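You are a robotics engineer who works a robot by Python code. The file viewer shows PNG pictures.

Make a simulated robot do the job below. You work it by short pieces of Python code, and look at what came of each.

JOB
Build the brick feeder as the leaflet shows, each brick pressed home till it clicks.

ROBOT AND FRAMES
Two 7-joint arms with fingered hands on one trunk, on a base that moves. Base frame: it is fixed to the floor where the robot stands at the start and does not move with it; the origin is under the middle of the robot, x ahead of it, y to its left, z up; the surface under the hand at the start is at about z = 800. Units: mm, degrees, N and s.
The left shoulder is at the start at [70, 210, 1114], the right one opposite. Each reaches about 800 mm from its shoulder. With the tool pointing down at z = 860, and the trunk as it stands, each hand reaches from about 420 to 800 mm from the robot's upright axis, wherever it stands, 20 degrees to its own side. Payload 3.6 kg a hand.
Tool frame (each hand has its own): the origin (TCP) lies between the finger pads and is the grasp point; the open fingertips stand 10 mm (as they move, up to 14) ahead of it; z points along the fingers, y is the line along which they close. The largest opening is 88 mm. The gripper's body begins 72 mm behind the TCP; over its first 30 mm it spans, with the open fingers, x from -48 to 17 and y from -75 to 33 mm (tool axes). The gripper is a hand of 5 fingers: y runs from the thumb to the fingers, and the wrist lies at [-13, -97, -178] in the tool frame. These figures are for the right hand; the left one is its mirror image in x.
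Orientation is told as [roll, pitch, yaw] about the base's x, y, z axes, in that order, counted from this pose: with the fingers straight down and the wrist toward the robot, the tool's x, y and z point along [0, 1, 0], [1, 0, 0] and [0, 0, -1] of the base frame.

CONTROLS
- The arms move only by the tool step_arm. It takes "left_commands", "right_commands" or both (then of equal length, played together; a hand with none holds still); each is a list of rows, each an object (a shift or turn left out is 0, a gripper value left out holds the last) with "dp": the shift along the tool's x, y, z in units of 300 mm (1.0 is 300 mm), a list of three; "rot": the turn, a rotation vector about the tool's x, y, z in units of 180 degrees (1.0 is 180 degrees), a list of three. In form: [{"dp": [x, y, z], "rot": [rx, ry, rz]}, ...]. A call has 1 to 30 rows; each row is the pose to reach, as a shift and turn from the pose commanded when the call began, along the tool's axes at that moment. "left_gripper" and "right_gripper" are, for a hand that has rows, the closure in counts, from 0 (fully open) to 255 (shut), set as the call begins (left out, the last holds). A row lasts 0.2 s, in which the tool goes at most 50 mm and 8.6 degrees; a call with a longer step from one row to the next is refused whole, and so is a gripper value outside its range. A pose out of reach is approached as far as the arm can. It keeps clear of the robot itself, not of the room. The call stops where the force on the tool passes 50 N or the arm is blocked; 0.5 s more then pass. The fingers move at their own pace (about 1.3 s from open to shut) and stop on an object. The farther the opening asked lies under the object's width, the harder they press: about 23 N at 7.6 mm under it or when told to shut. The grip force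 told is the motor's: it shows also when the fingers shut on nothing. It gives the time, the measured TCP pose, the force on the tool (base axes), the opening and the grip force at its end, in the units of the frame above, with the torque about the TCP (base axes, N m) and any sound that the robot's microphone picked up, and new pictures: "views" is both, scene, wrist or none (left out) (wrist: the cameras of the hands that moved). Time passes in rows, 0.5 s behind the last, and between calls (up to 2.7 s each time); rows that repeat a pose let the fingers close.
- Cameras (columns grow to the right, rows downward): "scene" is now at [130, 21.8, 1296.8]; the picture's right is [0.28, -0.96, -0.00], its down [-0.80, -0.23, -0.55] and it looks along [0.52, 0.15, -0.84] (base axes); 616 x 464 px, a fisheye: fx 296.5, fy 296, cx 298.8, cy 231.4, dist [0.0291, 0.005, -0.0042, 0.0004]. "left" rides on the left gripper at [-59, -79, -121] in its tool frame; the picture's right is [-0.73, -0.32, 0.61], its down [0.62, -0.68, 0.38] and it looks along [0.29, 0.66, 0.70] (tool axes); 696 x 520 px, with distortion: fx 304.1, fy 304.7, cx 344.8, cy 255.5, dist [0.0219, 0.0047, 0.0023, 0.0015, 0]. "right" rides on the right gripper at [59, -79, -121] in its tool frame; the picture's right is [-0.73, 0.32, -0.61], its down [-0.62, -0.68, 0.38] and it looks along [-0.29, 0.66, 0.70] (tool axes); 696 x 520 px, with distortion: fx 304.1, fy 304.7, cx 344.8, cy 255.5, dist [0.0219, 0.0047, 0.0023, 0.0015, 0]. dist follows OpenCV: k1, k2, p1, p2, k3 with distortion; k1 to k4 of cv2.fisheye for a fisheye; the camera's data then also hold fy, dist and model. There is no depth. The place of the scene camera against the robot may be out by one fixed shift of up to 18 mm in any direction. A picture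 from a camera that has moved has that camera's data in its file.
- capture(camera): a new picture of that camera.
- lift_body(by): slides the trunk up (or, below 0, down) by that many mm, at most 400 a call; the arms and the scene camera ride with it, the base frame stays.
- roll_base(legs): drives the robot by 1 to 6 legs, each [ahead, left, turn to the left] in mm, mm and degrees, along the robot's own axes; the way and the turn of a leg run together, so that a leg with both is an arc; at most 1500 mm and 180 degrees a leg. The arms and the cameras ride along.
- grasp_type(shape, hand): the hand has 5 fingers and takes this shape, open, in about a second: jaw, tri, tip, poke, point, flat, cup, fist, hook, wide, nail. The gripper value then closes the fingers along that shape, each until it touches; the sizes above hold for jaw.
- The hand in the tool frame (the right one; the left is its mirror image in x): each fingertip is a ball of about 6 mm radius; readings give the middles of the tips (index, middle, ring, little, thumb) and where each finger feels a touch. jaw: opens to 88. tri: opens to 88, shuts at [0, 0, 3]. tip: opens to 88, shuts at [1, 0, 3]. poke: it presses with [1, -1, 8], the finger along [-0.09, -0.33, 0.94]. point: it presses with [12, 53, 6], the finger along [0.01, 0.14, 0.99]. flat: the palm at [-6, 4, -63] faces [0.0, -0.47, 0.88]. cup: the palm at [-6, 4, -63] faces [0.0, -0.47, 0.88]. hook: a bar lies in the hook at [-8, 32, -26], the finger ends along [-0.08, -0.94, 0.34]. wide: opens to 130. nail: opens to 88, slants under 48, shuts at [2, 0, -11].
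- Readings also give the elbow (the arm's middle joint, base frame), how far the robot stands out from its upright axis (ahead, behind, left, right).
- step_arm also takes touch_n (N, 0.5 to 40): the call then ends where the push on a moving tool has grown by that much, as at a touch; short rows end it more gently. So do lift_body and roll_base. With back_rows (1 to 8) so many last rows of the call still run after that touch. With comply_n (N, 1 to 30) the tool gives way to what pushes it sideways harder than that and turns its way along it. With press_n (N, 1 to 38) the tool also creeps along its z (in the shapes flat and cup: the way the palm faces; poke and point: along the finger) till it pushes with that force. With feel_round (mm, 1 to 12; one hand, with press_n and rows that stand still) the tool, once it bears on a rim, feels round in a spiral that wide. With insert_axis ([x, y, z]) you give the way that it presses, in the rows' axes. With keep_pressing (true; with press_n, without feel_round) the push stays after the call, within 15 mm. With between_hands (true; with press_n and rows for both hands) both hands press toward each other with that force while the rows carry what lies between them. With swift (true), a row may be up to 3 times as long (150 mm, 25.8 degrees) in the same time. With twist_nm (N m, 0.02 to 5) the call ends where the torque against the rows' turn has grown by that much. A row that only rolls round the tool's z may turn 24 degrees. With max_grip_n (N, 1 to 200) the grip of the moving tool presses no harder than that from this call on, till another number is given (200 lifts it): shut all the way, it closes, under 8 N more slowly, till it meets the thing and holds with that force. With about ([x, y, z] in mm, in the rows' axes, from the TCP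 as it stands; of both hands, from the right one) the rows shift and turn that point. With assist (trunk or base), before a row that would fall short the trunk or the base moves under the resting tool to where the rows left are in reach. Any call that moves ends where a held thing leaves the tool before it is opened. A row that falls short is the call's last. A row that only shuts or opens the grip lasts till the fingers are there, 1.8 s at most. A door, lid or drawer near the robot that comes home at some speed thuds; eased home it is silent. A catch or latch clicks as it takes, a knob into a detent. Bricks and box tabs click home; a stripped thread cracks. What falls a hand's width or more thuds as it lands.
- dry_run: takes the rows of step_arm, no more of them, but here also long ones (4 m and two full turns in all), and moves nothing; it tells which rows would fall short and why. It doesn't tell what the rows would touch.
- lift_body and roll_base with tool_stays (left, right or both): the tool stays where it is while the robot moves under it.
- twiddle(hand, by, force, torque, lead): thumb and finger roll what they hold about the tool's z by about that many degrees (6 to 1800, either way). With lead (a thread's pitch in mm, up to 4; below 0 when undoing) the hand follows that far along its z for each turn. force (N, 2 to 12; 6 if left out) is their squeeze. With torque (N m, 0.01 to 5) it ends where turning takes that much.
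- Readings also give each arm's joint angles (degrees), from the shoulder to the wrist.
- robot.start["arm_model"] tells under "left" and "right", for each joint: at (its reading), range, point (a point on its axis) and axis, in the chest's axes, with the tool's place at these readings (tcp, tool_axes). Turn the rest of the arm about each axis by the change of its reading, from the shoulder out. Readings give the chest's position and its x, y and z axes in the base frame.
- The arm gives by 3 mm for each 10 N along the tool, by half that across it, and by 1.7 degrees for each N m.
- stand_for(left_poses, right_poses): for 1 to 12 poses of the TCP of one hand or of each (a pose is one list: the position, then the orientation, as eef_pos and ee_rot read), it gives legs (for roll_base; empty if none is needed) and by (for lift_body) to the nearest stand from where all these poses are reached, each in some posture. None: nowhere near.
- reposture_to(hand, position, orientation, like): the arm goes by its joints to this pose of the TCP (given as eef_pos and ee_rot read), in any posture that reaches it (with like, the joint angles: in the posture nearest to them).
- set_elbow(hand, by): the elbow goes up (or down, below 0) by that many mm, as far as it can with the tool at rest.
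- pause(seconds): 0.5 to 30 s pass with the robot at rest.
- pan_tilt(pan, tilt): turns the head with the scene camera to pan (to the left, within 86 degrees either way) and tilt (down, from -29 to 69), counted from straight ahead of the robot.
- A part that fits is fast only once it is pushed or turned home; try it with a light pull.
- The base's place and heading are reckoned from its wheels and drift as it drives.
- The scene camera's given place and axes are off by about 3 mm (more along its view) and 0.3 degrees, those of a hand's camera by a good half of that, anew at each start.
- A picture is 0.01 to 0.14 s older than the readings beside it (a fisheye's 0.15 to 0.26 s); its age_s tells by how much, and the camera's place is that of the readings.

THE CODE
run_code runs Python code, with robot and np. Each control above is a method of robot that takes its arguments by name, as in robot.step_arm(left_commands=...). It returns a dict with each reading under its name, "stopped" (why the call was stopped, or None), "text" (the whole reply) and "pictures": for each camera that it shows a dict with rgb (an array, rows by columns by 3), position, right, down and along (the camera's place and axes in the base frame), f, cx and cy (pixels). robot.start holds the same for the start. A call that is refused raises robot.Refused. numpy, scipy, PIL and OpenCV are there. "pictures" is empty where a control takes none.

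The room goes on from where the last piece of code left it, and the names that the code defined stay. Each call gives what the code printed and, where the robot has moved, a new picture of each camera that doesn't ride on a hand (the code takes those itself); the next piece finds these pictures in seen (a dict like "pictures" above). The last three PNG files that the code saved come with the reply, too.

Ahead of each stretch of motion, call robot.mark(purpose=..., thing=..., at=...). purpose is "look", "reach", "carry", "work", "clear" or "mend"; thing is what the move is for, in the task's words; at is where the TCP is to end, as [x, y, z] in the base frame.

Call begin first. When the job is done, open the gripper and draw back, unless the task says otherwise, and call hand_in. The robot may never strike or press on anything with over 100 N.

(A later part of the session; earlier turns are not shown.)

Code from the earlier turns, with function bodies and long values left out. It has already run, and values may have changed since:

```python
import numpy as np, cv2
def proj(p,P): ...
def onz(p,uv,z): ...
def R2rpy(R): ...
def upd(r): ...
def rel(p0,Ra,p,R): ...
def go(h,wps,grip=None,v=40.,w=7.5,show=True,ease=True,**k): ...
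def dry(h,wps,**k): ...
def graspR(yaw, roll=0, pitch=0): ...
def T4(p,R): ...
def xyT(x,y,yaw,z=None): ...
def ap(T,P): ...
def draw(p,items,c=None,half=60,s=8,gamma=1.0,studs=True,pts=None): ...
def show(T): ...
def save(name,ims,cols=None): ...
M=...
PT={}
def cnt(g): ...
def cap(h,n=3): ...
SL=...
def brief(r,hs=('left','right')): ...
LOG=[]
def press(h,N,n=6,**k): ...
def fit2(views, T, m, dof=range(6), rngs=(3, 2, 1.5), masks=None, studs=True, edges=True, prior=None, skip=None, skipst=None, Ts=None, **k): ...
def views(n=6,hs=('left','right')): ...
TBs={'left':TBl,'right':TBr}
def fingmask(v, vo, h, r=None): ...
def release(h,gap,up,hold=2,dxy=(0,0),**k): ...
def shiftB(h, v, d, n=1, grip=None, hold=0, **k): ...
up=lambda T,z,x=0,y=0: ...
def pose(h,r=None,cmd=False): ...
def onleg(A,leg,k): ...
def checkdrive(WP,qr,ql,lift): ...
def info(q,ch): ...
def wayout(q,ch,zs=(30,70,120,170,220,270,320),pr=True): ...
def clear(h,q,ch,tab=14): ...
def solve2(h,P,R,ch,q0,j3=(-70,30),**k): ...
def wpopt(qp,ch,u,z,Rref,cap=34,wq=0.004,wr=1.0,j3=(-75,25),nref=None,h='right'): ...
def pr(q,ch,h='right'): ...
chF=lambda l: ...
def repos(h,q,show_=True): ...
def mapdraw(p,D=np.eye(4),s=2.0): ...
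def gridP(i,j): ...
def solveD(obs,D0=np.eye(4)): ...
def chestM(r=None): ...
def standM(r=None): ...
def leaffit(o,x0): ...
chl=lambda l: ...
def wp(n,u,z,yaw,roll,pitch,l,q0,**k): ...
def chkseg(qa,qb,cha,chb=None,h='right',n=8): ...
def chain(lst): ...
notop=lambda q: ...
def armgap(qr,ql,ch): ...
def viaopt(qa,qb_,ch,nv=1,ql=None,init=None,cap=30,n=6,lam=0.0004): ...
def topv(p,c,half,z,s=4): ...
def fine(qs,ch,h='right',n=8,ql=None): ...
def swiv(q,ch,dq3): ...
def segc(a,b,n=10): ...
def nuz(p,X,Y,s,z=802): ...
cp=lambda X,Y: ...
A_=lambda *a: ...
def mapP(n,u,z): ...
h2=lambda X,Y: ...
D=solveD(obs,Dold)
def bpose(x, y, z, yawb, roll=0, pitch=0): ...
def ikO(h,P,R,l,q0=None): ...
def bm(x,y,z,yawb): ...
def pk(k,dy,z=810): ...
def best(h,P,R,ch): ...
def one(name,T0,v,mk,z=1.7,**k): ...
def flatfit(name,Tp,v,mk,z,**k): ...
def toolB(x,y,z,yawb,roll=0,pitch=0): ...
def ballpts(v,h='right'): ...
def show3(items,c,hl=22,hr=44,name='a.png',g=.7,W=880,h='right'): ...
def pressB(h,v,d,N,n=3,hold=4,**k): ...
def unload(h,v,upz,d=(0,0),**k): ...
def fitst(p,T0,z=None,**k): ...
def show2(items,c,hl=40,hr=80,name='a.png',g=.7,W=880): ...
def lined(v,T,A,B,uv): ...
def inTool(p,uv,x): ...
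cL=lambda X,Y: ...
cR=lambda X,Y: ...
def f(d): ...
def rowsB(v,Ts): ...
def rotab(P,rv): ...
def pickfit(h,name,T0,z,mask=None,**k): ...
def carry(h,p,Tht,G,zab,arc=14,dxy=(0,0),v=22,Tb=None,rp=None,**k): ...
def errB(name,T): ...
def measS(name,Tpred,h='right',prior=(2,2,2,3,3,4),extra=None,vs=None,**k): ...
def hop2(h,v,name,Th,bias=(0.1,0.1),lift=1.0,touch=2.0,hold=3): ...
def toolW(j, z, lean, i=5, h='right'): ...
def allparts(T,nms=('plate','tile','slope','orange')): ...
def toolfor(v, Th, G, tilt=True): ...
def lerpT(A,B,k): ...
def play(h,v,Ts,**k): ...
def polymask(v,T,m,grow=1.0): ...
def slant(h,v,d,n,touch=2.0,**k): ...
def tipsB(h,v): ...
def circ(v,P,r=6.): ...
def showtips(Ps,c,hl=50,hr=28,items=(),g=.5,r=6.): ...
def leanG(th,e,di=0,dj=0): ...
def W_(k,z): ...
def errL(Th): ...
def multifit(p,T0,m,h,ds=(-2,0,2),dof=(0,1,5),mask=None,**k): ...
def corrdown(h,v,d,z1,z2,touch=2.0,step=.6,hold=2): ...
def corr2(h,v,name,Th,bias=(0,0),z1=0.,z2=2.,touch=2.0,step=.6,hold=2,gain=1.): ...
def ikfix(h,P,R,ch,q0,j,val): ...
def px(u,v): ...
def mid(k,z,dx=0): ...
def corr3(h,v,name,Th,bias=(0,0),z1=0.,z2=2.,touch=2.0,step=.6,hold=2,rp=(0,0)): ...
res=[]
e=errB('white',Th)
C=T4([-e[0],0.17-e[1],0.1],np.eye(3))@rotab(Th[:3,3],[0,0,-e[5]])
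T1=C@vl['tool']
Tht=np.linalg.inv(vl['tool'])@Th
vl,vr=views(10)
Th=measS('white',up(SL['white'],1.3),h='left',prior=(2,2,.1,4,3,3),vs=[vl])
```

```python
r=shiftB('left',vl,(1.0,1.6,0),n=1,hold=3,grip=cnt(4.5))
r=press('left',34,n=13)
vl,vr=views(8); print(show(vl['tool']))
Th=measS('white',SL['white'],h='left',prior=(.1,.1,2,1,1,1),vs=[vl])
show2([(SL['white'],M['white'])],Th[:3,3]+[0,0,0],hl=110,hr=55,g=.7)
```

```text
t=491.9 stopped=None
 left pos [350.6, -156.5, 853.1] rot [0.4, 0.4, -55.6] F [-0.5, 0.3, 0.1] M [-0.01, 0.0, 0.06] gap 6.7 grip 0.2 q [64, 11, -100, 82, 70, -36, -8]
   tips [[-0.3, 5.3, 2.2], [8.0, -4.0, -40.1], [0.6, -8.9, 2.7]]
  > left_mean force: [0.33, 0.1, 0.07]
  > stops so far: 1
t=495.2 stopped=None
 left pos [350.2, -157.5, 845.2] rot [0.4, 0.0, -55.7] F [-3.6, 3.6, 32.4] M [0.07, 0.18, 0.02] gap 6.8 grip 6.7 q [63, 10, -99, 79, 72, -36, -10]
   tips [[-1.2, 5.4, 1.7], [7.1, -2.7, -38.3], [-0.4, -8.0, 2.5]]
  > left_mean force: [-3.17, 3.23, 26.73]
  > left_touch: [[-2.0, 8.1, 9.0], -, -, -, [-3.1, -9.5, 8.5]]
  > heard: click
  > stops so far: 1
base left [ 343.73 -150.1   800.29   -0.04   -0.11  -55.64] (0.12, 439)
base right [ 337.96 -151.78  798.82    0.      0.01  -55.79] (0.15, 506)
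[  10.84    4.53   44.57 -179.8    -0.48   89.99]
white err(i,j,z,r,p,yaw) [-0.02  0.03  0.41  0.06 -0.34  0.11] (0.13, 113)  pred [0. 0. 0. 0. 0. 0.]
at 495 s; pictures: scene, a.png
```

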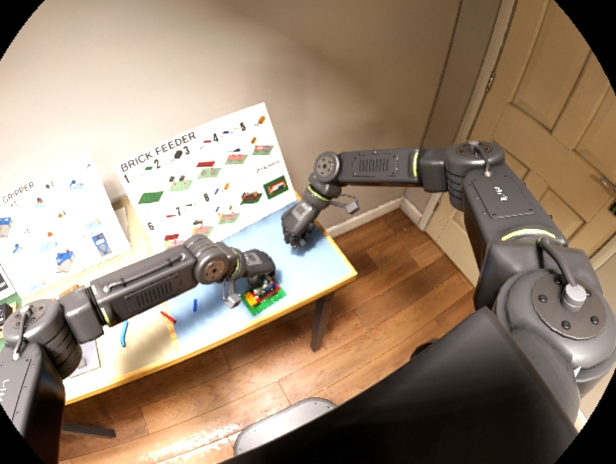

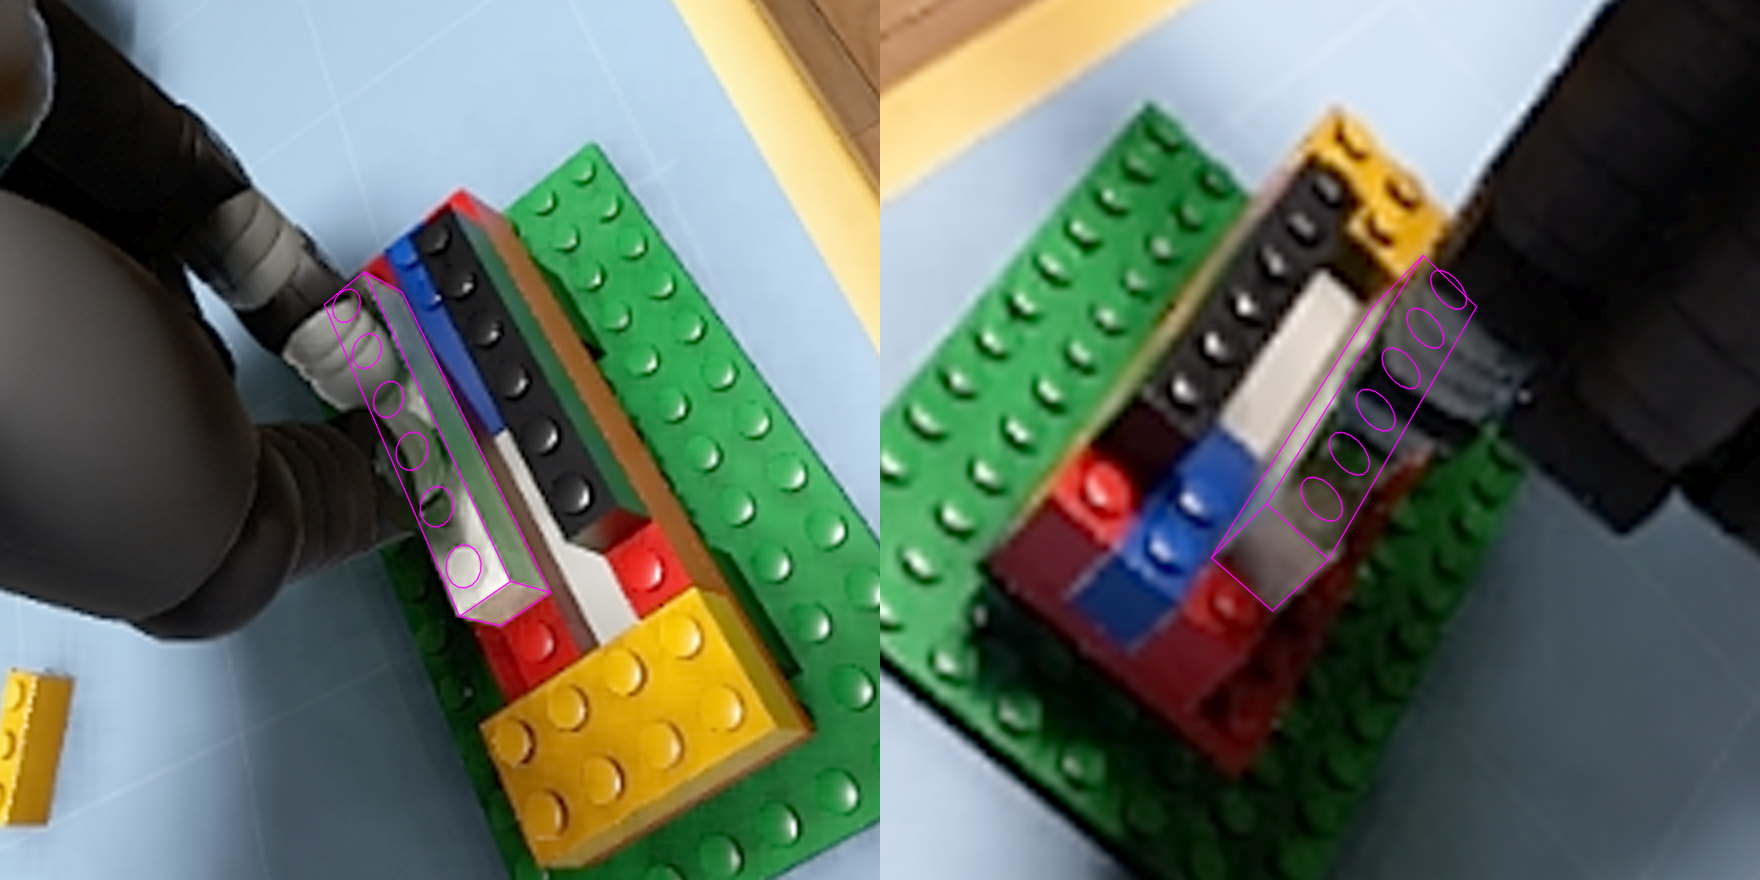

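```python
for i,t in enumerate(LOG):
    if 'nail' in t:
        L=t.split('\n'); g=lambda k:next((l.split(': ',1)[1] for l in L if l.startswith(k)),'')
        h='right' if 'right_shape: nail' in t else 'left'
        tp=eval(g(h+'_fingertips'))
        print(i,g('time'),h[0],g(h+'_eef_pos'),g(h+'_ee_rot'),'F',eval(g(h+'_wrist_force'))[2],'gap',g(h+'_finger_gap'),g(h+'_grasp_force'),tp[0],tp[4],g(h+'_touch').replace(' -,',''),[l[:60] for l in L if l.startswith(('stopped','heard'))])
```

```text
ap 25.7 5.5 [1.4, 18.5, -9.9] [1.4, -21.0, -10.4] [[-2.2, 15.1, -4.7], [-2.3, -17.3, -5.2]] []
9 86.0 r [448.3, -215.9, 849.9] [-0.1, 0.1, 42.8] F -0.6 gap 25.7 5.0 [1.4, 18.5, -9.9] [1.4, -21.0, -10.4] [[-1.4, 14.4, -4.7], [-2.3, -17.3, -5.3]] []
10 88.3 r [448.4, -216.0, 849.8] [-0.1, 0.1, 42.8] F -0.3 gap 25.6 4.7 [0.7, 17.7, -10.1] [1.7, -21.0, -10.9] [[-2.5, 15.2, -6.3], [-1.2, -16.4, -3.9]] []
11 91.3 r [446.5, -217.7, 850.0] [0.0, 0.1, 42.8] F -1.2 gap 25.7 5.0 [2.4, 19.2, -10.4] [0.9, -20.1, -10.9] [[-1.9, 15.1, -5.0], [-1.6, -17.2, -5.1]] []
12 92.1 r [446.5, -217.6, 850.0] [0.0, 0.1, 42.8] F -0.5 gap 25.7 5.2 [2.4, 19.2, -10.4] [0.9, -20.1, -10.9] [[-2.2, 15.4, -5.0], [-1.7, -17.6, -4.2]] []
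13 94.5 r [446.5, -217.7, 850.0] [0.0, 0.1, 42.8] F -0.3 gap 25.7 5.6 [2.4, 19.2, -10.4] [0.9, -20.1, -10.9] [[-2.0, 14.4, -4.5], [-2.0, -16.9, -4.9]] ['stopped in row 9 (left hand): the force on the tool changed ']
14 96.3 r [446.4, -217.7, 850.2] [-0.1, 0.1, 42.8] F -0.1 gap 25.7 5.2 [2.4, 19.2, -10.4] [0.9, -20.1, -10.9] [[-1.6, 15.0, -5.1], [-1.4, -17.4, -5.7]] []
15 98.5 r [446.5, -217.7, 850.1] [0.0, 0.1, 42.8] F -0.2 gap 25.7 5.2 [2.4, 19.2, -10.4] [0.9, -20.1, -10.9] [[-2.3, 15.3, -5.1], [-1.8, -17.2, -6.0]] []
16 99.6 r [446.5, -217.7, 850.0] [0.0, 0.1, 42.8] F -1.0 gap 25.7 4.6 [2.4, 19.2, -10.4] [0.9, -20.1, -10.9] [[-1.1, 15.3, -5.1], [-2.2, -17.0, -5.1]] []
17 102.1 r [446.2, -218.3, 849.7] [-0.1, 0.0, 42.8] F -0.3 gap 25.7 4.8 [2.4, 19.2, -10.4] [0.9, -20.1, -10.9] [[-1.8, 14.7, -4.7], [-1.4, -17.2, -5.2]] ['heard: click']
18 104.3 r [447.7, -218.3, 847.9] [-0.1, 0.1, 42.8] F 0.0 gap 26.0 4.5 [2.4, 19.2, -10.4] [-0.3, -20.4, -10.7] [[-1.7, 15.2, -4.5], [-4.2, -16.3, -4.6]] []
19 109.9 r [369.4, -138.5, 815.4] [12.7, -0.1, 42.5] F -0.5 gap 26.0 4.9 [2.4, 19.2, -10.4] [0.1, -20.3, -11.2] [[-1.9, 15.0, -6.6], [-1.9, -17.1, -5.0]] []
20 112.8 r [370.8, -137.7, 810.3] [12.8, 0.1, 43.9] F -0.7 gap 26.0 4.9 [2.4, 19.2, -10.4] [1.5, -21.5, -11.5] [[-2.8, 15.2, -6.5], [-1.8, -17.3, -4.8]] ['stopped in row 11 (right hand): the force on the tool change']
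21 116.0 r [370.8, -137.2, 811.2] [12.8, 0.0, 44.3] F 1.7 gap 25.9 5.5 [2.4, 19.2, -10.4] [1.5, -21.5, -11.5] [[-2.4, 14.4, -5.8], [-0.7, -17.0, -5.1]] []
22 119.3 r [370.6, -137.5, 824.7] [12.8, 0.0, 44.5] F -0.8 gap 41.6 0.0 [1.3, 27.1, -11.3] [0.7, -28.6, -10.3]  []
23 122.1 r [449.2, -218.7, 853.4] [-0.2, -0.2, 43.0] F 0.2 gap 41.6 0.1 [1.3, 27.1, -11.3] [0.7, -28.6, -10.3]  []
24 125.2 r [449.1, -218.7, 853.5] [-0.2, -0.2, 43.0] F -0.6 gap 41.6 0.0 [1.3, 27.1, -11.3] [0.7, -28.6, -10.3]  []
25 127.8 r [446.3, -218.5, 853.9] [-0.3, -0.3, 43.0] F -0.8 gap 41.6 0.2 [1.3, 27.1, -11.3] [0.7, -28.6, -10.3]  []
26 128.9 r [448.3, -219.1, 852.8] [-0.2, -0.3, 43.0] F 0.2 gap 41.6 0.2 [1.3, 27.1, -11.3] [0.7, -28.6, -10.3]  []
27 131.6 r [446.2, -218.7, 853.9] [-0.3, -0.3, 43.0] F -0.6 gap 41.6 0.1 [1.3, 27.1, -11.3] [0.7, -28.6, -10.3]  []
28 132.9 r [449.5, -217.7, 851.4] [-0.2, -0.2, 43.0] F -0.7 gap 41.6 0.0 [1.3, 27.1, -11.3] [0.7, -28.6, -10.3]  []
29 138.7 r [446.4, -218.2, 853.7] [-0.3, -0.3, 43.0] F 0.3 gap 41.6 0.0 [1.3, 27.1, -11.3] [0.7, -28.6, -10.3]  ['heard: click']
30 139.4 r [449.0, -218.8, 853.1] [-0.2, -0.2, 43.0] F -0.5 gap 41.6 0.1 [1.3, 27.1, -11.3] [0.7, -28.6, -10.3]  []
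31 140.6 r [448.9, -218.6, 853.0] [-0.2, -0.2, 43.0] F -0.3 gap 41.6 0.0 [1.3, 27.1, -11.3] [0.7, -28.6, -10.3]  []
32 142.2 r [448.8, -218.4, 852.8] [-0.2, -0.2, 43.0] F -0.4 gap 41.6 0.0 [1.3, 27.1, -11.3] [0.7, -28.6, -10.3]  []
33 148.5 r [581.8, -398.2, 1126.8] [4.4, -18.3, 2.6] F -0.3 gap 41.6 0.1 [1.3, 27.1, -11.3] [0.7, -28.6, -10.3]  []
34 155.3 r [591.7, 41.2, 1127.0] [4.3, -18.3, 108.5] F 0.8 gap 41.6 0.0 [1.3, 27.1, -11.3] [0.7, -28.6, -10.3]  []
35 159.1 r [654.6, 198.4, 1128.2] [4.3, -18.4, 109.3] F 0.3 gap 41.6 0.0 [1.3, 27.1, -11.3] [0.7, -28.6, -10.3]  []
36 161.0 r [649.5, 253.4, 908.9] [0.1, 0.1, 112.6] F 0.1 gap 41.6 0.0 [1.3, 27.1, -11.3] [0.7, -28.6, -10.3]  []
37 163.9 r [584.0, 249.7, 811.2] [17.0, 0.1, 108.6] F -0.2 gap 41.6 0.0 [1.3, 27.1, -11.3] [0.7, -28.6, -10.3]  []
38 166.4 r [544.8, 230.8, 808.9] [17.9, 0.2, 104.7] F 0.2 gap 41.6 0.0 [1.3, 27.1, -11.3] [0.7, -28.6, -10.3]  []
39 168.0 r [544.4, 236.0, 800.7] [18.0, 0.1, 104.7] F 0.4 gap 16.4 0.0 [1.9, 11.0, -11.1] [1.7, -15.5, -11.8]  []
40 170.2 r [544.0, 237.5, 795.2] [18.0, 0.1, 104.7] F 2.8 gap 17.8 0.0 [1.7, 13.3, -10.5] [1.7, -15.5, -11.8] [[-2.4, 9.7, -6.8], [-2.1, -12.3, -5.6]] []
41 172.2 r [545.1, 237.4, 795.5] [18.0, 0.1, 104.7] F 2.5 gap 4.1 5.0 [2.3, 6.1, -10.7] [2.3, -11.4, -12.4] [[1.5, 1.6, -6.1], [-0.5, -5.7, -6.0]] []
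42 173.1 r [542.4, 236.9, 808.6] [18.0, 0.1, 104.7] F 0.0 gap 3.4 3.4 [3.0, 6.1, -9.6] [2.3, -11.4, -12.4] [[-0.3, 1.6, -5.6], [-0.9, -6.0, -5.8]] []
43 174.7 r [582.6, 251.1, 810.1] [17.2, 0.1, 108.5] F 0.5 gap 3.3 3.0 [3.0, 6.1, -9.6] [2.2, -10.0, -12.3] [[0.4, 1.5, -6.1], [-0.8, -6.2, -5.4]] []
44 176.1 r [649.6, 252.1, 822.4] [0.2, 0.2, 112.5] F 0.9 gap 1.4 3.3 [3.0, 6.1, -9.6] [3.5, -9.4, -10.7] [[0.0, 1.3, -5.3], [-1.2, -5.7, -4.7]] []
45 177.8 r [649.9, 253.1, 910.9] [0.2, 0.2, 112.5] F -0.9 gap 1.4 2.8 [2.7, 4.9, -9.9] [2.4, -9.7, -11.2] [[-0.5, 1.9, -5.1], [-1.0, -6.7, -5.0]] []
46 179.8 r [653.3, 202.1, 1121.5] [4.5, -17.5, 109.4] F 0.2 gap 0.0 5.0 [3.9, 2.3, -10.8] [3.0, -7.4, -13.1]  ['heard: thud', 'stopped (right hand): the held thing left the tool; the comm']
98 284.5 r [356.8, -171.4, 864.6] [0.1, 0.0, 25.8] F 1.0 gap 79.1 0.1 [-0.1, 44.2, 3.7] [0.0, -48.1, 2.5]  []
99 290.2 r [354.7, -41.4, 804.6] [0.1, -0.2, 56.4] F 0.5 gap 13.3 0.1 [2.4, 11.1, -11.4] [2.3, -12.9, -12.2]  []
100 291.8 r [349.1, -38.5, 799.6] [0.1, -0.1, 56.4] F -0.2 gap 12.5 0.0 [2.4, 11.1, -11.4] [1.6, -12.8, -11.5]  []
101 293.2 r [341.5, -32.9, 802.3] [0.1, -0.1, 56.4] F -0.5 gap 42.3 0.1 [0.7, 27.3, -10.0] [-0.6, -27.5, -11.0]  []
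102 294.6 r [341.1, -31.0, 797.3] [0.1, -0.1, 56.4] F -0.2 gap 42.3 0.0 [0.7, 27.3, -10.0] [-0.6, -27.5, -11.0]  []
103 297.7 r [341.2, -31.0, 797.4] [0.1, -0.2, 56.4] F 2.8 gap 24.6 5.0 [2.5, 14.6, -9.6] [1.9, -25.3, -11.3] [[-0.9, 10.7, -5.0], [-2.5, -20.9, -5.3]] []
104 298.6 r [342.3, -33.2, 805.5] [0.1, -0.1, 56.4] F 0.5 gap 24.1 5.3 [2.5, 14.6, -9.6] [1.9, -25.3, -11.3] [[-0.5, 11.2, -5.4], [-2.4, -20.5, -4.0]] []
105 301.5 r [341.0, -142.3, 829.8] [0.2, -0.1, 121.0] F 0.2 gap 11.7 5.1 [3.3, 4.4, -11.7] [1.0, -17.9, -11.8] [-, [-0.7, -14.7, -6.1]] ['stopped in row 11 (right hand): the held thing left the tool']
106 302.7 r [341.7, -150.7, 818.4] [0.3, -0.1, 124.9] F 0.0 gap 0.0 4.8 [3.7, -1.6, -11.7] [2.5, -11.0, -11.8] [-, [0.8, -7.0, -7.9]] []
107 303.5 r [345.8, -153.1, 819.5] [0.1, -0.2, 123.3] F 0.0 gap 0.0 4.8 [4.1, -0.8, -12.3] [1.8, -9.7, -12.6]  []
108 305.1 r [345.9, -151.8, 818.2] [0.1, -0.1, 123.3] F 0.5 gap 0.0 5.2 [4.1, -0.8, -12.3] [1.8, -9.7, -12.6] [-, [0.9, -29.1, -10.1]] ['stopped in row 5 (right hand): the force on the tool changed']
109 305.8 r [345.9, -154.5, 819.2] [0.1, -0.2, 123.3] F -0.6 gap 0.0 5.4 [4.1, -0.8, -12.3] [1.8, -9.7, -12.6]  []
110 307.2 r [345.8, -154.2, 819.2] [0.1, -0.2, 123.3] F 1.0 gap 12.6 0.0 [2.3, 12.5, -10.5] [1.9, -14.9, -11.7] [-, [0.1, -12.9, -6.6]] []
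111 309.4 r [343.3, -152.4, 817.4] [0.3, 6.5, 126.0] F 0.9 gap 12.7 0.1 [1.7, 11.4, -11.1] [0.9, -12.2, -11.1] [[4.4, 8.6, -5.0], [2.2, -9.0, -4.8]] ['stopped in row 9 (right hand): the force on the tool changed']
112 311.1 r [342.9, -152.1, 816.4] [0.3, 6.5, 126.0] F 0.4 gap 26.1 5.3 [1.2, 20.3, -10.0] [2.3, -19.5, -11.0] [[-1.2, 15.9, -5.2], [3.0, -15.1, -4.6]] []
113 312.2 r [342.9, -151.7, 816.0] [0.2, 6.4, 126.0] F 4.6 gap 26.0 5.2 [2.0, 18.8, -10.2] [2.3, -19.5, -11.0] [[-1.6, 15.8, -5.8], [3.4, -14.3, -5.1]] []
114 314.3 r [343.0, -151.4, 816.2] [0.3, 6.6, 126.0] F 2.9 gap 38.7 0.0 [0.7, 25.4, -9.8] [0.4, -25.9, -10.8] [[1.2, 26.6, -4.3], [1.8, -36.1, -7.8]] []
115 315.6 r [342.6, -153.2, 839.7] [0.2, 0.1, 121.2] F 0.1 gap 43.5 0.1 [0.6, 29.1, -10.3] [0.3, -28.6, -10.9]  []
at 495 s; pictures: none, as the robot has not moved
```

```python
Tbl=D@PT['blue']; print(show(Tbl))
robot.mark(purpose='clear',thing='white 1x6 brick',at=[float(x) for x in pose('left')[0]+[0,0,14]])
r=unload('left',vl,upz=12)
robot.mark(purpose='reach',thing='blue 1x4 plate',at=[float(Tbl[0,3]),float(Tbl[1,3]),798.])
pL,RL=pose('left')
wl=[(pL+[-2,8,14],[0,0,-53]),(np.r_[(pL[:2]*.3+Tbl[:2,3]*.7),868],[0,0,-12]),(np.r_[Tbl[:2,3],848],[0,0,2.3])]
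dry('left',wl+[(np.r_[Tbl[:2,3],797],[0,0,2.3])])
r=go('left',wl,grip=cnt(60))
r=upd(robot.grasp_type(shape='nail',hand='left')); brief(r,('left',))
p=cap('left',8)
save('b.png',[draw(p,[(Tbl,M['blue'])],half=200,s=2,gamma=.8)])
```

```text
[317.1   10.92 800.47   0.     0.     2.23]
t=496.8 stopped=stopped in row 4 (left hand): the held thing left the tool; the commanded pose is now the measured one
 left pos [350.0, -156.5, 857.3] rot [0.4, 0.3, -55.9] F [-0.1, 1.0, 0.7] M [0.0, 0.03, 0.03] gap 6.8 grip 0.0 q [64, 11, -99, 83, 70, -37, -8]
   tips [[-1.8, 8.6, 2.9], [6.8, -3.2, -41.1], [0.1, -9.2, 1.3]]
  > stops so far: 1
every row is in reach
left fingertips at the last pose, as now bent (base frame): [[327.0, 10.0, 793.0], [314.0, 17.0, 837.0], [311.0, 31.0, 843.0], [310.0, 40.0, 849.0], [309.0, 10.0, 794.0]]
t=499.7 stopped=None
 left pos [317.4, 11.2, 846.0] rot [0.0, -0.1, 2.2] F [0.0, -0.6, 0.8] M [0.02, -0.01, 0.0] gap 58.7 grip 0.0 q [49, 34, -84, 103, 22, -58, 58]
   tips [[0.0, 35.9, 3.3], [6.7, -2.8, -39.9], [0.1, -37.4, 2.6]]
  > stops so far: 1
t=500.6 stopped=None
 left pos [317.5, 11.0, 846.0] rot [0.0, -0.1, 2.2] F [0.1, 0.4, -0.5] M [0.03, 0.02, -0.01] gap 87.9 grip 0.0 q [49, 34, -84, 103, 22, -58, 58]
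   tips [[0.3, 49.2, 1.4], [6.7, -2.8, -39.9], [0.6, -49.6, 0.9]]
  > stops so far: 1
at 501 s; pictures: scene, b.png
```

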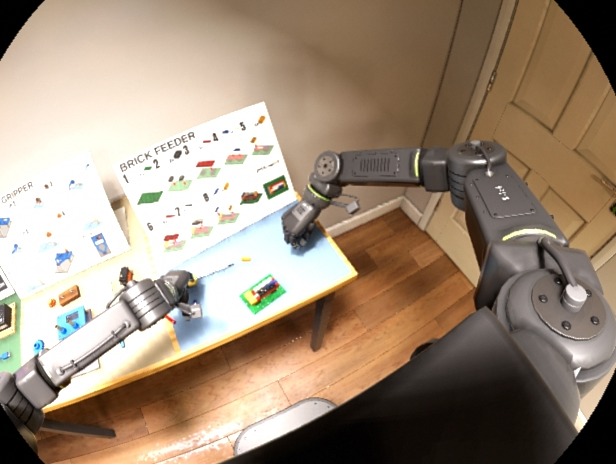

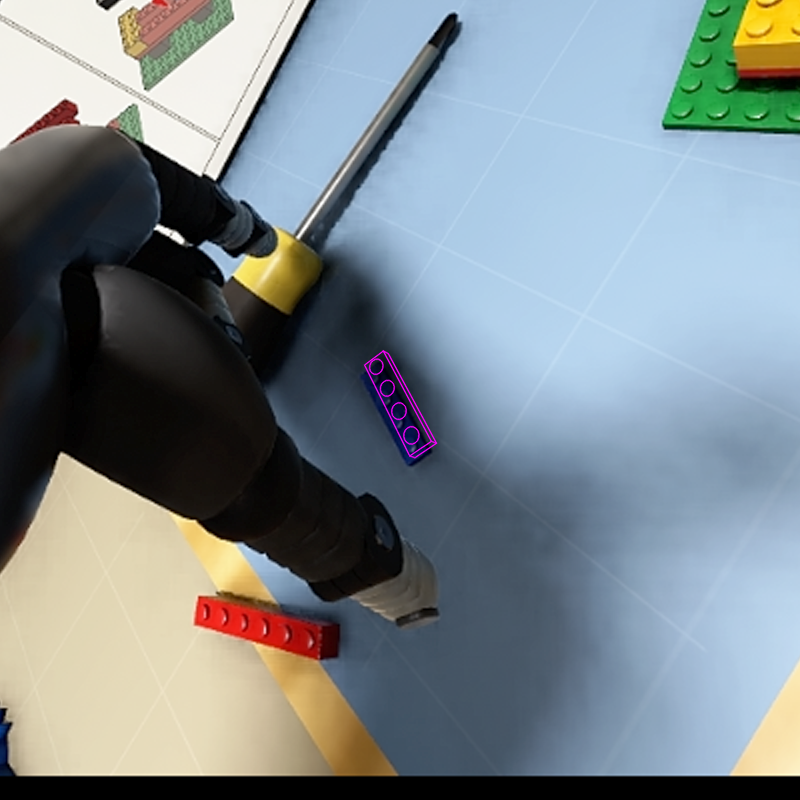

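```python
Tq=T4(np.r_[Tbl[:2,3],799.8],Tbl[:3,:3])@xyT(-1,2.5,0,0)
Tp=multifit(p,Tq,M['blue'],'left',ds=(-1.5,0,1.5),inner=True)
save('a.png',[draw(p,[(Tp,M['blue'])],half=50,s=9,gamma=.55)])
c=proj(p,Tbl[:3,3]).ravel(); Ti=np.linalg.inv(Tp)
def px(u,v): return np.array([[round(c[0])-200+u/2,round(c[1])-200+v/2]])
for nm,(u,v),z in (('collar near',(322,262),809),('collar near2',(292,313),809),('handle',(275,355),812),('handle',(266,380),813),('shaft root',(303,237),811),('shaft tip',(452,18),805)):
    print(nm,np.round(ap(Ti,onz(p,px(u,v),z))[0],1))
```

```text
[315.33  13.68 799.8    0.     0.     4.2 ] (0.14, 104) tool in part [  1.35  -2.66  47.14 179.89  -0.15  88.08]
collar near [56.  -5.6  9.2]
collar near2 [47.5 13.4  9.2]
handle [36.1 24.5 12.2]
handle [29.9 30.8 13.2]
shaft root [69.4 -4.6 11.2]
shaft tip [107.4 -95.9   5.2]
at 501 s; pictures: a.png
```

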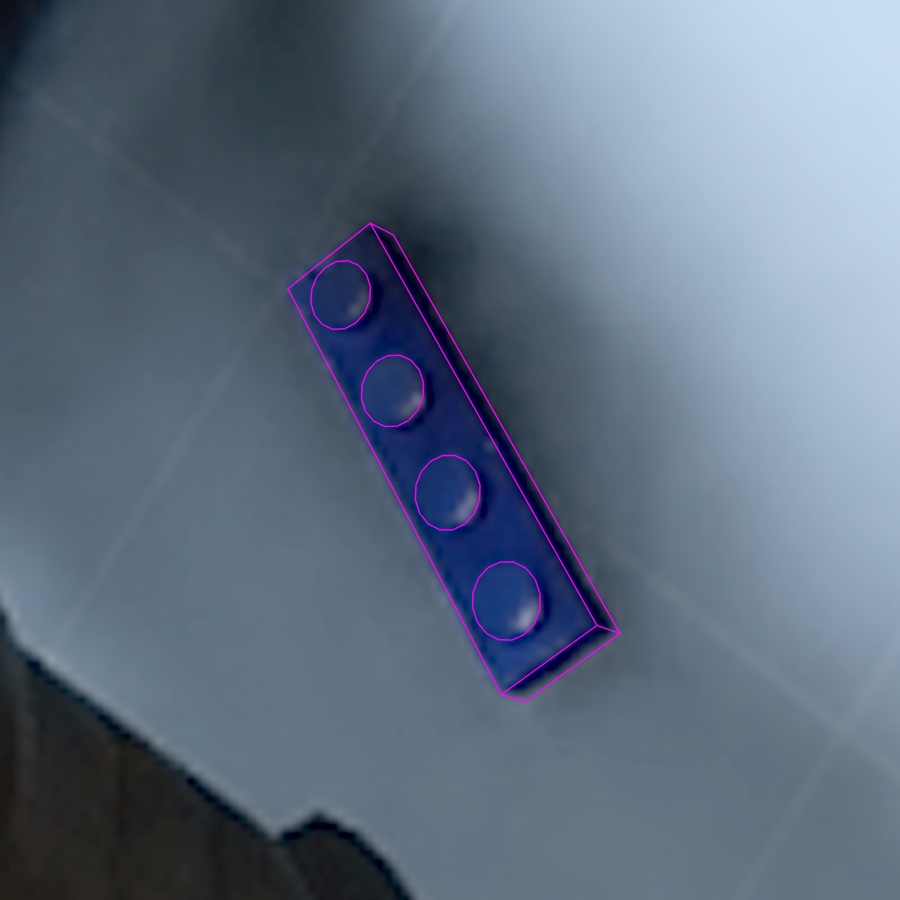

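```python
r=upd(robot.step_arm(left_commands=[{'dp':[0,0,0]}],left_gripper=cnt(39))) if 0 else None
goal=ap(Tp,np.array([[1.5,-1.7,16.]]))[0]; d=goal-p['tool'][:3,3]; p0,Ra=pose('left'); Rg=graspR(show(Tp)[5])
rows=[rel(p0,Ra,p0+d*[kx,kx,kz],Rg if kx==1 else lerpT(T4(p0,Ra),T4(p0,Rg),kx)[:3,:3]) for kx,kz in ((.4,0.03),(.8,.1),(1,.25),(1,.5),(1,.8),(1,1))]
r=upd(robot.step_arm(left_commands=rows,left_gripper=cnt(39),touch_n=3)); brief(r,('left',))
p2=cap('left',8); prr=cap('right',8)
Tp=multifit(p2,Tp,M['blue'],'left',ds=(-1.5,0,1.5),inner=True)
save('a.png',[draw(p2,[(Tp,M['blue'])],half=130,s=3,gamma=.55),draw(prr,[],c=proj(prr,Tp[:3,3]+[10,0,15]).ravel(),half=49,s=8,gamma=.7)])
```

```text
t=502.7 stopped=None
 left pos [317.1, 11.2, 815.1] rot [0.2, 0.1, 4.2] F [0.3, -0.1, 0.5] M [0.02, 0.0, -0.01] gap 39.1 grip 0.1 q [46, 32, -85, 98, 18, -55, 61]
   tips [[-1.6, 25.5, -11.5], [6.6, -2.9, -39.0], [0.7, -25.7, -10.8]]
  > stops so far: 1
[316.6   13.98 799.8    0.     0.     4.45] (0.18, 85) tool in part [   1.44   -3.06   16.84 -179.86   -0.09   89.77]
Traceback (most recent call last):
  File "code298", line 7, in <module>
    save('a.png',[draw(p2,[(Tp,M['blue'])],half=130,s=3,gamma=.55),draw(prr,[],c=proj(prr,Tp[:3,3]+[10,0,15]).ravel(),half=49,s=8,gamma=.7)])
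    ~~~~^^^^^^^^^^^^^^^^^^^^^^^^^^^^^^^^^^^^^^^^^^^^^^^^^^^^^^^^^^^^^^^^^^^^^^^^^^^^^^^^^^^^^^^^^^^^^^^^^^^^^^^^^^^^^^^^^^^^^^^^^^^^^^^^^^^^^
ValueError: all the input array dimensions except for the concatenation axis must match exactly, but along dimension 0, the array at index 0 has size 780 and the array at index 1 has size 784
at 503 s; pictures: scene
```

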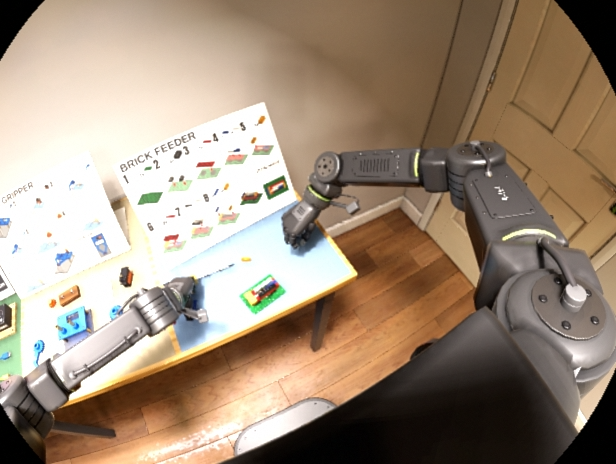

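```python
save('a.png',[draw(p2,[(Tp,M['blue'])],half=110,s=4,gamma=.55),draw(prr,[],c=proj(prr,Tp[:3,3]+[10,0,15]).ravel(),half=44,s=10,gamma=.7)])
print(prr['position'])
```

```text
[ 437.43 -341.97  983.3 ]
at 503 s; pictures: a.png
```

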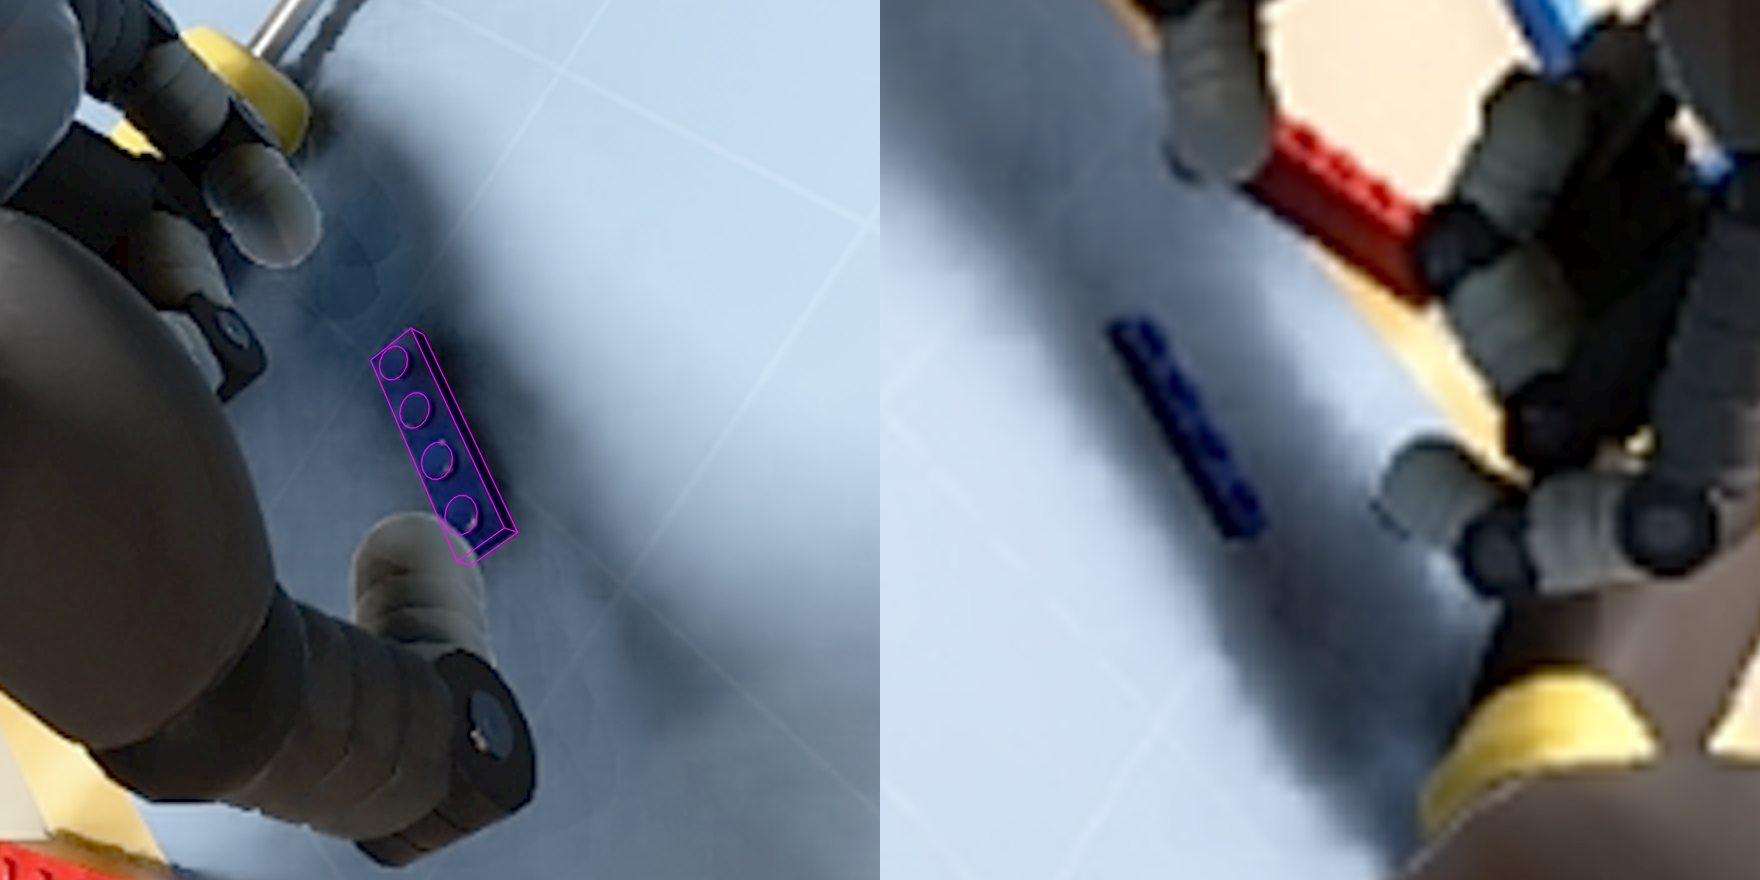

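```python
c=proj(p2,Tp[:3,3]).ravel(); Ti=np.linalg.inv(Tp)
def px(u,v): return np.array([[round(c[0])-110+u/4,round(c[1])-110+v/4]])
zt=p2['tool'][2,3]
for nm,(u,v) in (('index',(268,212)),('thumb',(418,580))):
    for dz in (9,11,13):
        P=onz(p2,px(u,v),zt+dz); print(nm,dz,np.round(ap(Ti,P)[0],1),np.round(ap(np.linalg.inv(p2['tool']),P)[0],1))
```

```text
index 9 [28.6 -2.5 25.8] [ 0.7 27.2 -9.1]
index 11 [26.8 -3.6 27.8] [ -0.4  25.3 -11.1]
index 13 [24.9 -4.6 29.8] [ -1.4  23.4 -13.1]
thumb 9 [-26.   -2.6  25.8] [  0.3 -27.4  -8.9]
thumb 11 [-26.9  -3.7  27.8] [ -0.7 -28.3 -10.9]
thumb 13 [-27.8  -4.8  29.8] [ -1.8 -29.3 -12.9]
at 503 s; pictures: none, as the robot has not moved
```

```python
p0,Ra=pose('left'); d=Tp[:3,:3]@np.array([0.0,0.7,0])
zs=[5,10,13.5,16,17.5,18.7,19.9,21.1,22.3]
rows=[rel(p0,Ra,p0+d*min(1,(i+1)/2)-[0,0,z],Ra) for i,z in enumerate(zs)]
r=upd(robot.step_arm(left_commands=rows,touch_n=2.2)); brief(r,('left',))
p3=cap('left',8); prr=cap('right',8)
Tp=multifit(p3,Tp,M['blue'],'left',ds=(-1.5,0,1.5),inner=True)
save('a.png',[draw(p3,[(Tp,M['blue'])],half=88,s=5,gamma=.5),draw(prr,[],c=proj(prr,Tp[:3,3]+[10,0,15]).ravel(),half=44,s=10,gamma=.7)])
```

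```text
t=505.2 stopped=stopped in row 9 (left hand): the force on the tool changed by as much as was asked; the commanded pose now lies on the row's line, as far along as the tool got
 left pos [317.8, 11.2, 797.0] rot [0.2, 0.0, 4.2] F [-0.7, -0.4, 0.7] M [-0.01, -0.05, -0.07] gap 39.0 grip 0.0 q [44, 30, -85, 94, 16, -52, 61]
   tips [[-1.4, 25.1, -10.3], [6.6, -2.9, -39.0], [-0.9, -26.0, -11.0]]
  > left_touch: [[-3.6, 23.3, -4.2], -, -, -, -]
  > stops so far: 1
[314.51  12.3  799.8    0.     0.     4.32] (0.15, 55) tool in part [   2.27   -2.21   -4.05 -179.91   -0.14   89.92]
at 505 s; pictures: scene, a.png
```

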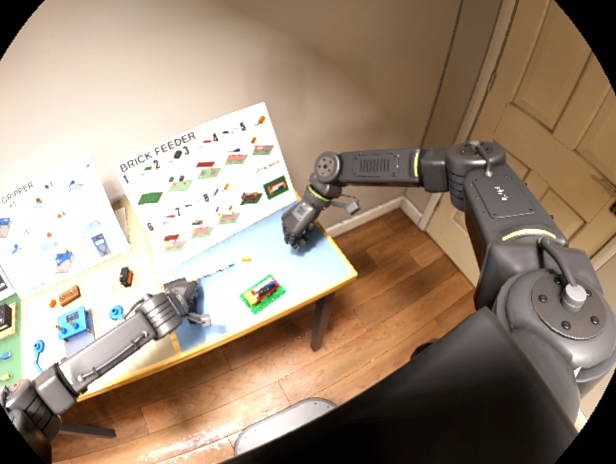

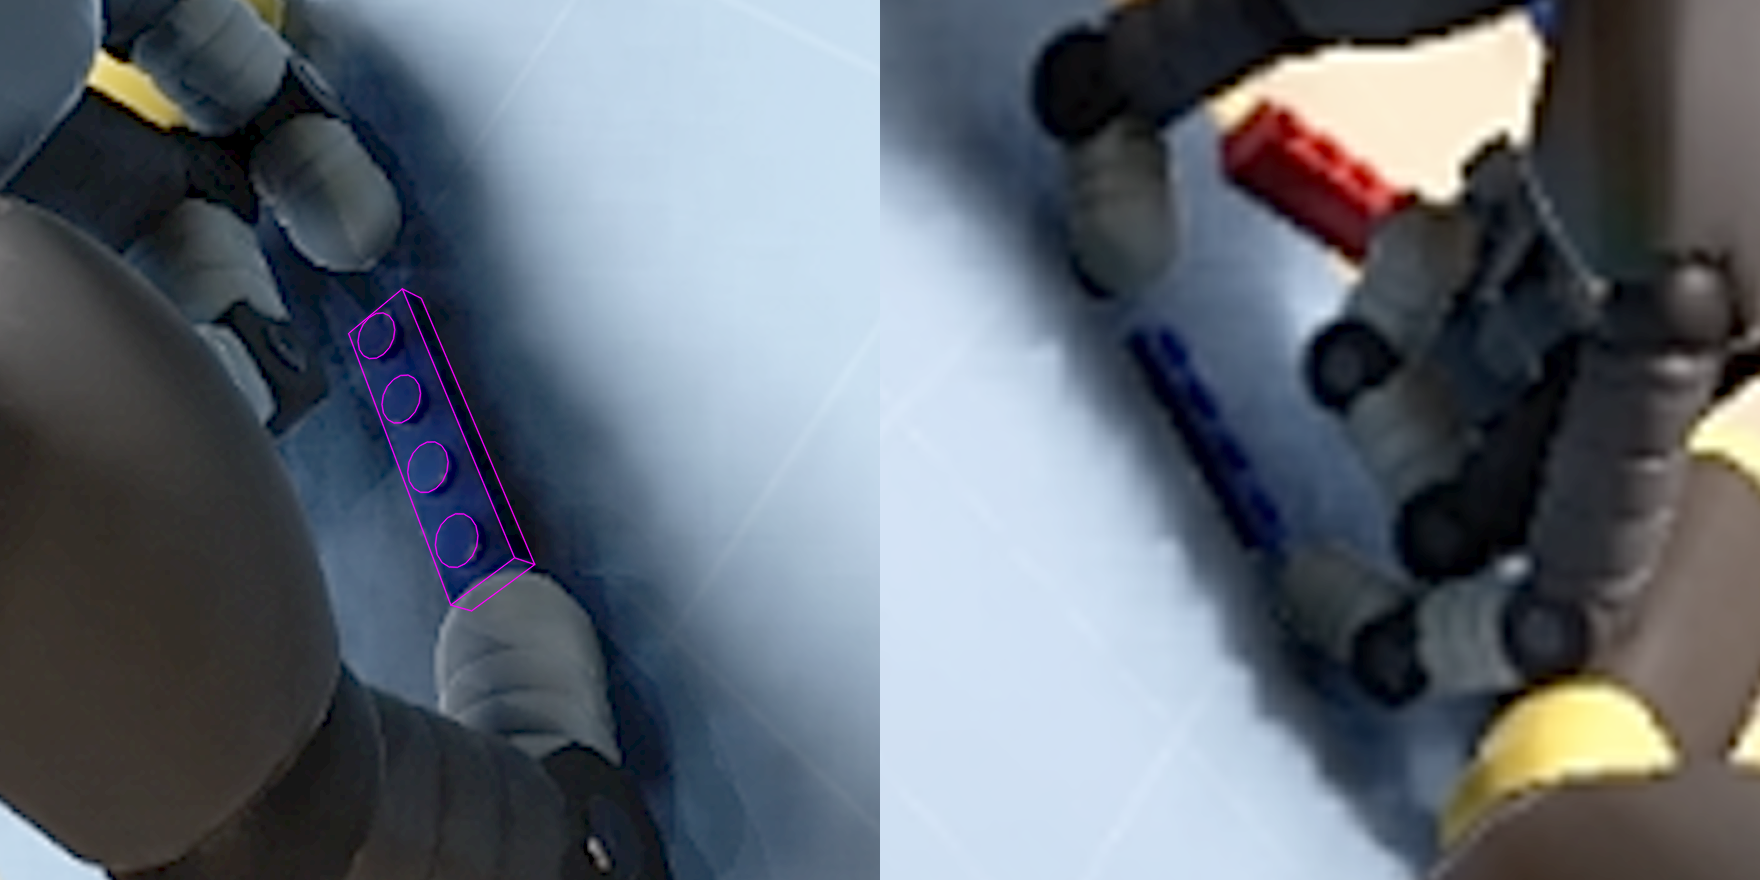

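```python
rows=[{'dp':[1.3/300,-0.5/300,-0.4/300]}]*2
r=upd(robot.step_arm(left_commands=rows)); 
r=upd(robot.step_arm(left_commands=[{'dp':[0,0,0]}]*4,press_n=3)); brief(r,('left',))
r=upd(robot.step_arm(left_commands=[{'dp':[0,0,0]}]*5,left_gripper=255,max_grip_n=5,press_n=3)); brief(r,('left',))
p3=cap('left',8); prr=cap('right',8)
Tp=multifit(p3,Tp,M['blue'],'left',ds=(-1.5,0,1.5),inner=True)
save('a.png',[draw(p3,[(Tp,M['blue'])],half=88,s=5,gamma=.5),draw(prr,[],c=proj(prr,Tp[:3,3]+[10,0,15]).ravel(),half=44,s=10,gamma=.7)])
```

```text
t=506.8 stopped=None
 left pos [317.2, 13.6, 795.3] rot [0.2, 0.0, 4.2] F [-0.9, 0.2, 1.5] M [-0.01, -0.07, 0.03] gap 40.3 grip 0.0 q [44, 31, -85, 94, 16, -52, 61]
   tips [[-0.7, 25.9, -11.6], [6.6, -2.9, -39.0], [0.1, -26.1, -11.2]]
  > left_mean force: [-0.28, -0.06, 2.37]
  > left_touch: [[-3.5, 23.2, -4.5], -, -, -, -]
  > stops so far: 1
t=508.8 stopped=None
 left pos [316.8, 13.6, 795.7] rot [0.2, 0.1, 4.2] F [0.0, -0.2, 2.7] M [-0.03, 0.01, -0.01] gap 26.5 grip 4.9 q [44, 31, -85, 94, 16, -52, 61]
   tips [[-1.4, 19.9, -10.0], [6.9, -3.0, -47.2], [-0.8, -21.6, -10.8]]
  > left_mean force: [-0.78, -0.05, 3.59]
  > left_touch: [[0.3, 15.0, -6.0], -, -, -, [-0.6, -16.5, -5.7]]
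  > stops so far: 1
[314.34  13.67 799.8    0.     0.     2.68] (0.12, 40) tool in part [   2.79    0.19   -4.79 -179.93   -0.06   91.55]
at 509 s; pictures: scene, a.png
```

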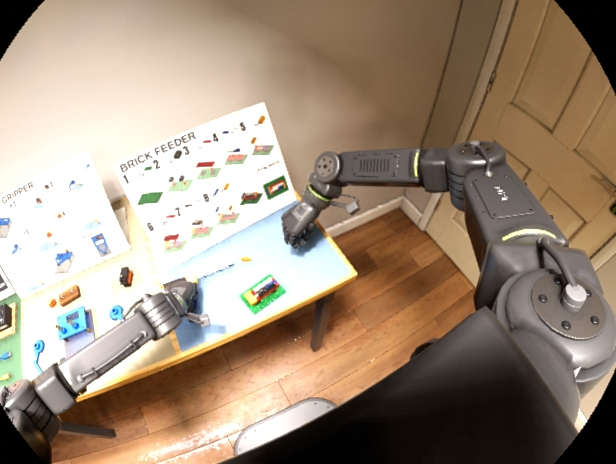

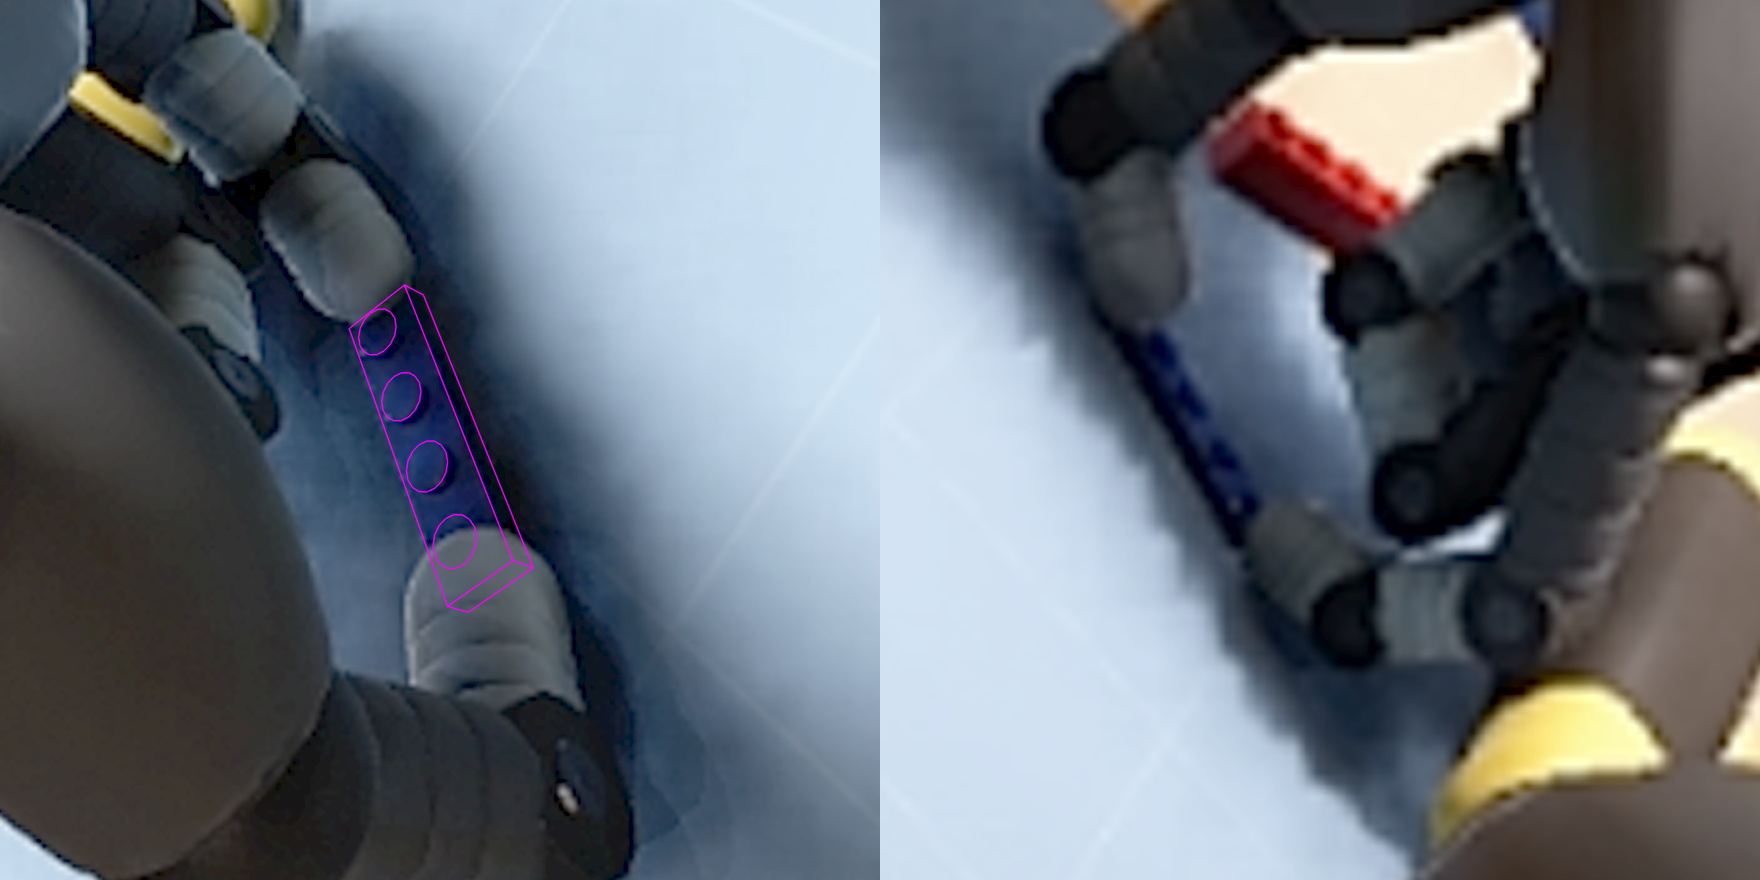

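```python
Tht=np.linalg.inv(p3['tool'])@Tp
Tg=TBs['left']@up(SL['blue'],8,-1,0)@np.linalg.inv(Tht); print(Tg[:3,3],R2rpy(Tg[:3,:3]))
robot.mark(purpose='carry',thing='blue 1x4 plate',at=[float(x) for x in Tg[:3,3]-[0,0,7]])
r=upd(robot.step_arm(left_commands=[{'dp':[0,0,-8*(i+1)/300]} for i in range(2)])); brief(r,('left',))
p4=cap('left',8); prr=cap('right',8)
T,e=fit2([p4],p4['tool']@Tht,M['blue'],rngs=(3,2,1.5),masks=[fingmask(p4,p4,'left')],inner=True,prior=(p4['tool']@Tht,(2,2,.3,5,3,3))); print(e,show(np.linalg.inv(T)@p4['tool']))
save('a.png',[draw(p4,[(T,M['blue'])],half=88,s=5,gamma=.5),draw(prr,[],c=proj(prr,T[:3,3]+[10,0,15]).ravel(),half=44,s=10,gamma=.7)])
```

```text
[ 325.03 -117.78  829.02] [-0.05  0.11 35.91]
t=509.7 stopped=None
 left pos [316.9, 12.3, 811.3] rot [0.2, 0.1, 4.2] F [-0.1, -0.4, 0.6] M [0.01, -0.02, -0.04] gap 25.4 grip 4.6 q [45, 32, -84, 97, 17, -54, 60]
   tips [[-2.5, 18.1, -9.8], [6.9, -3.0, -47.2], [-0.8, -21.6, -10.8]]
  > left_touch: [[1.7, 14.5, -4.9], -, -, -, [1.7, -16.0, -5.1]]
  > stops so far: 1
(0.16, 66) [  3.63   0.09  -4.63 178.02   4.52  89.58]
at 510 s; pictures: scene, a.png
```

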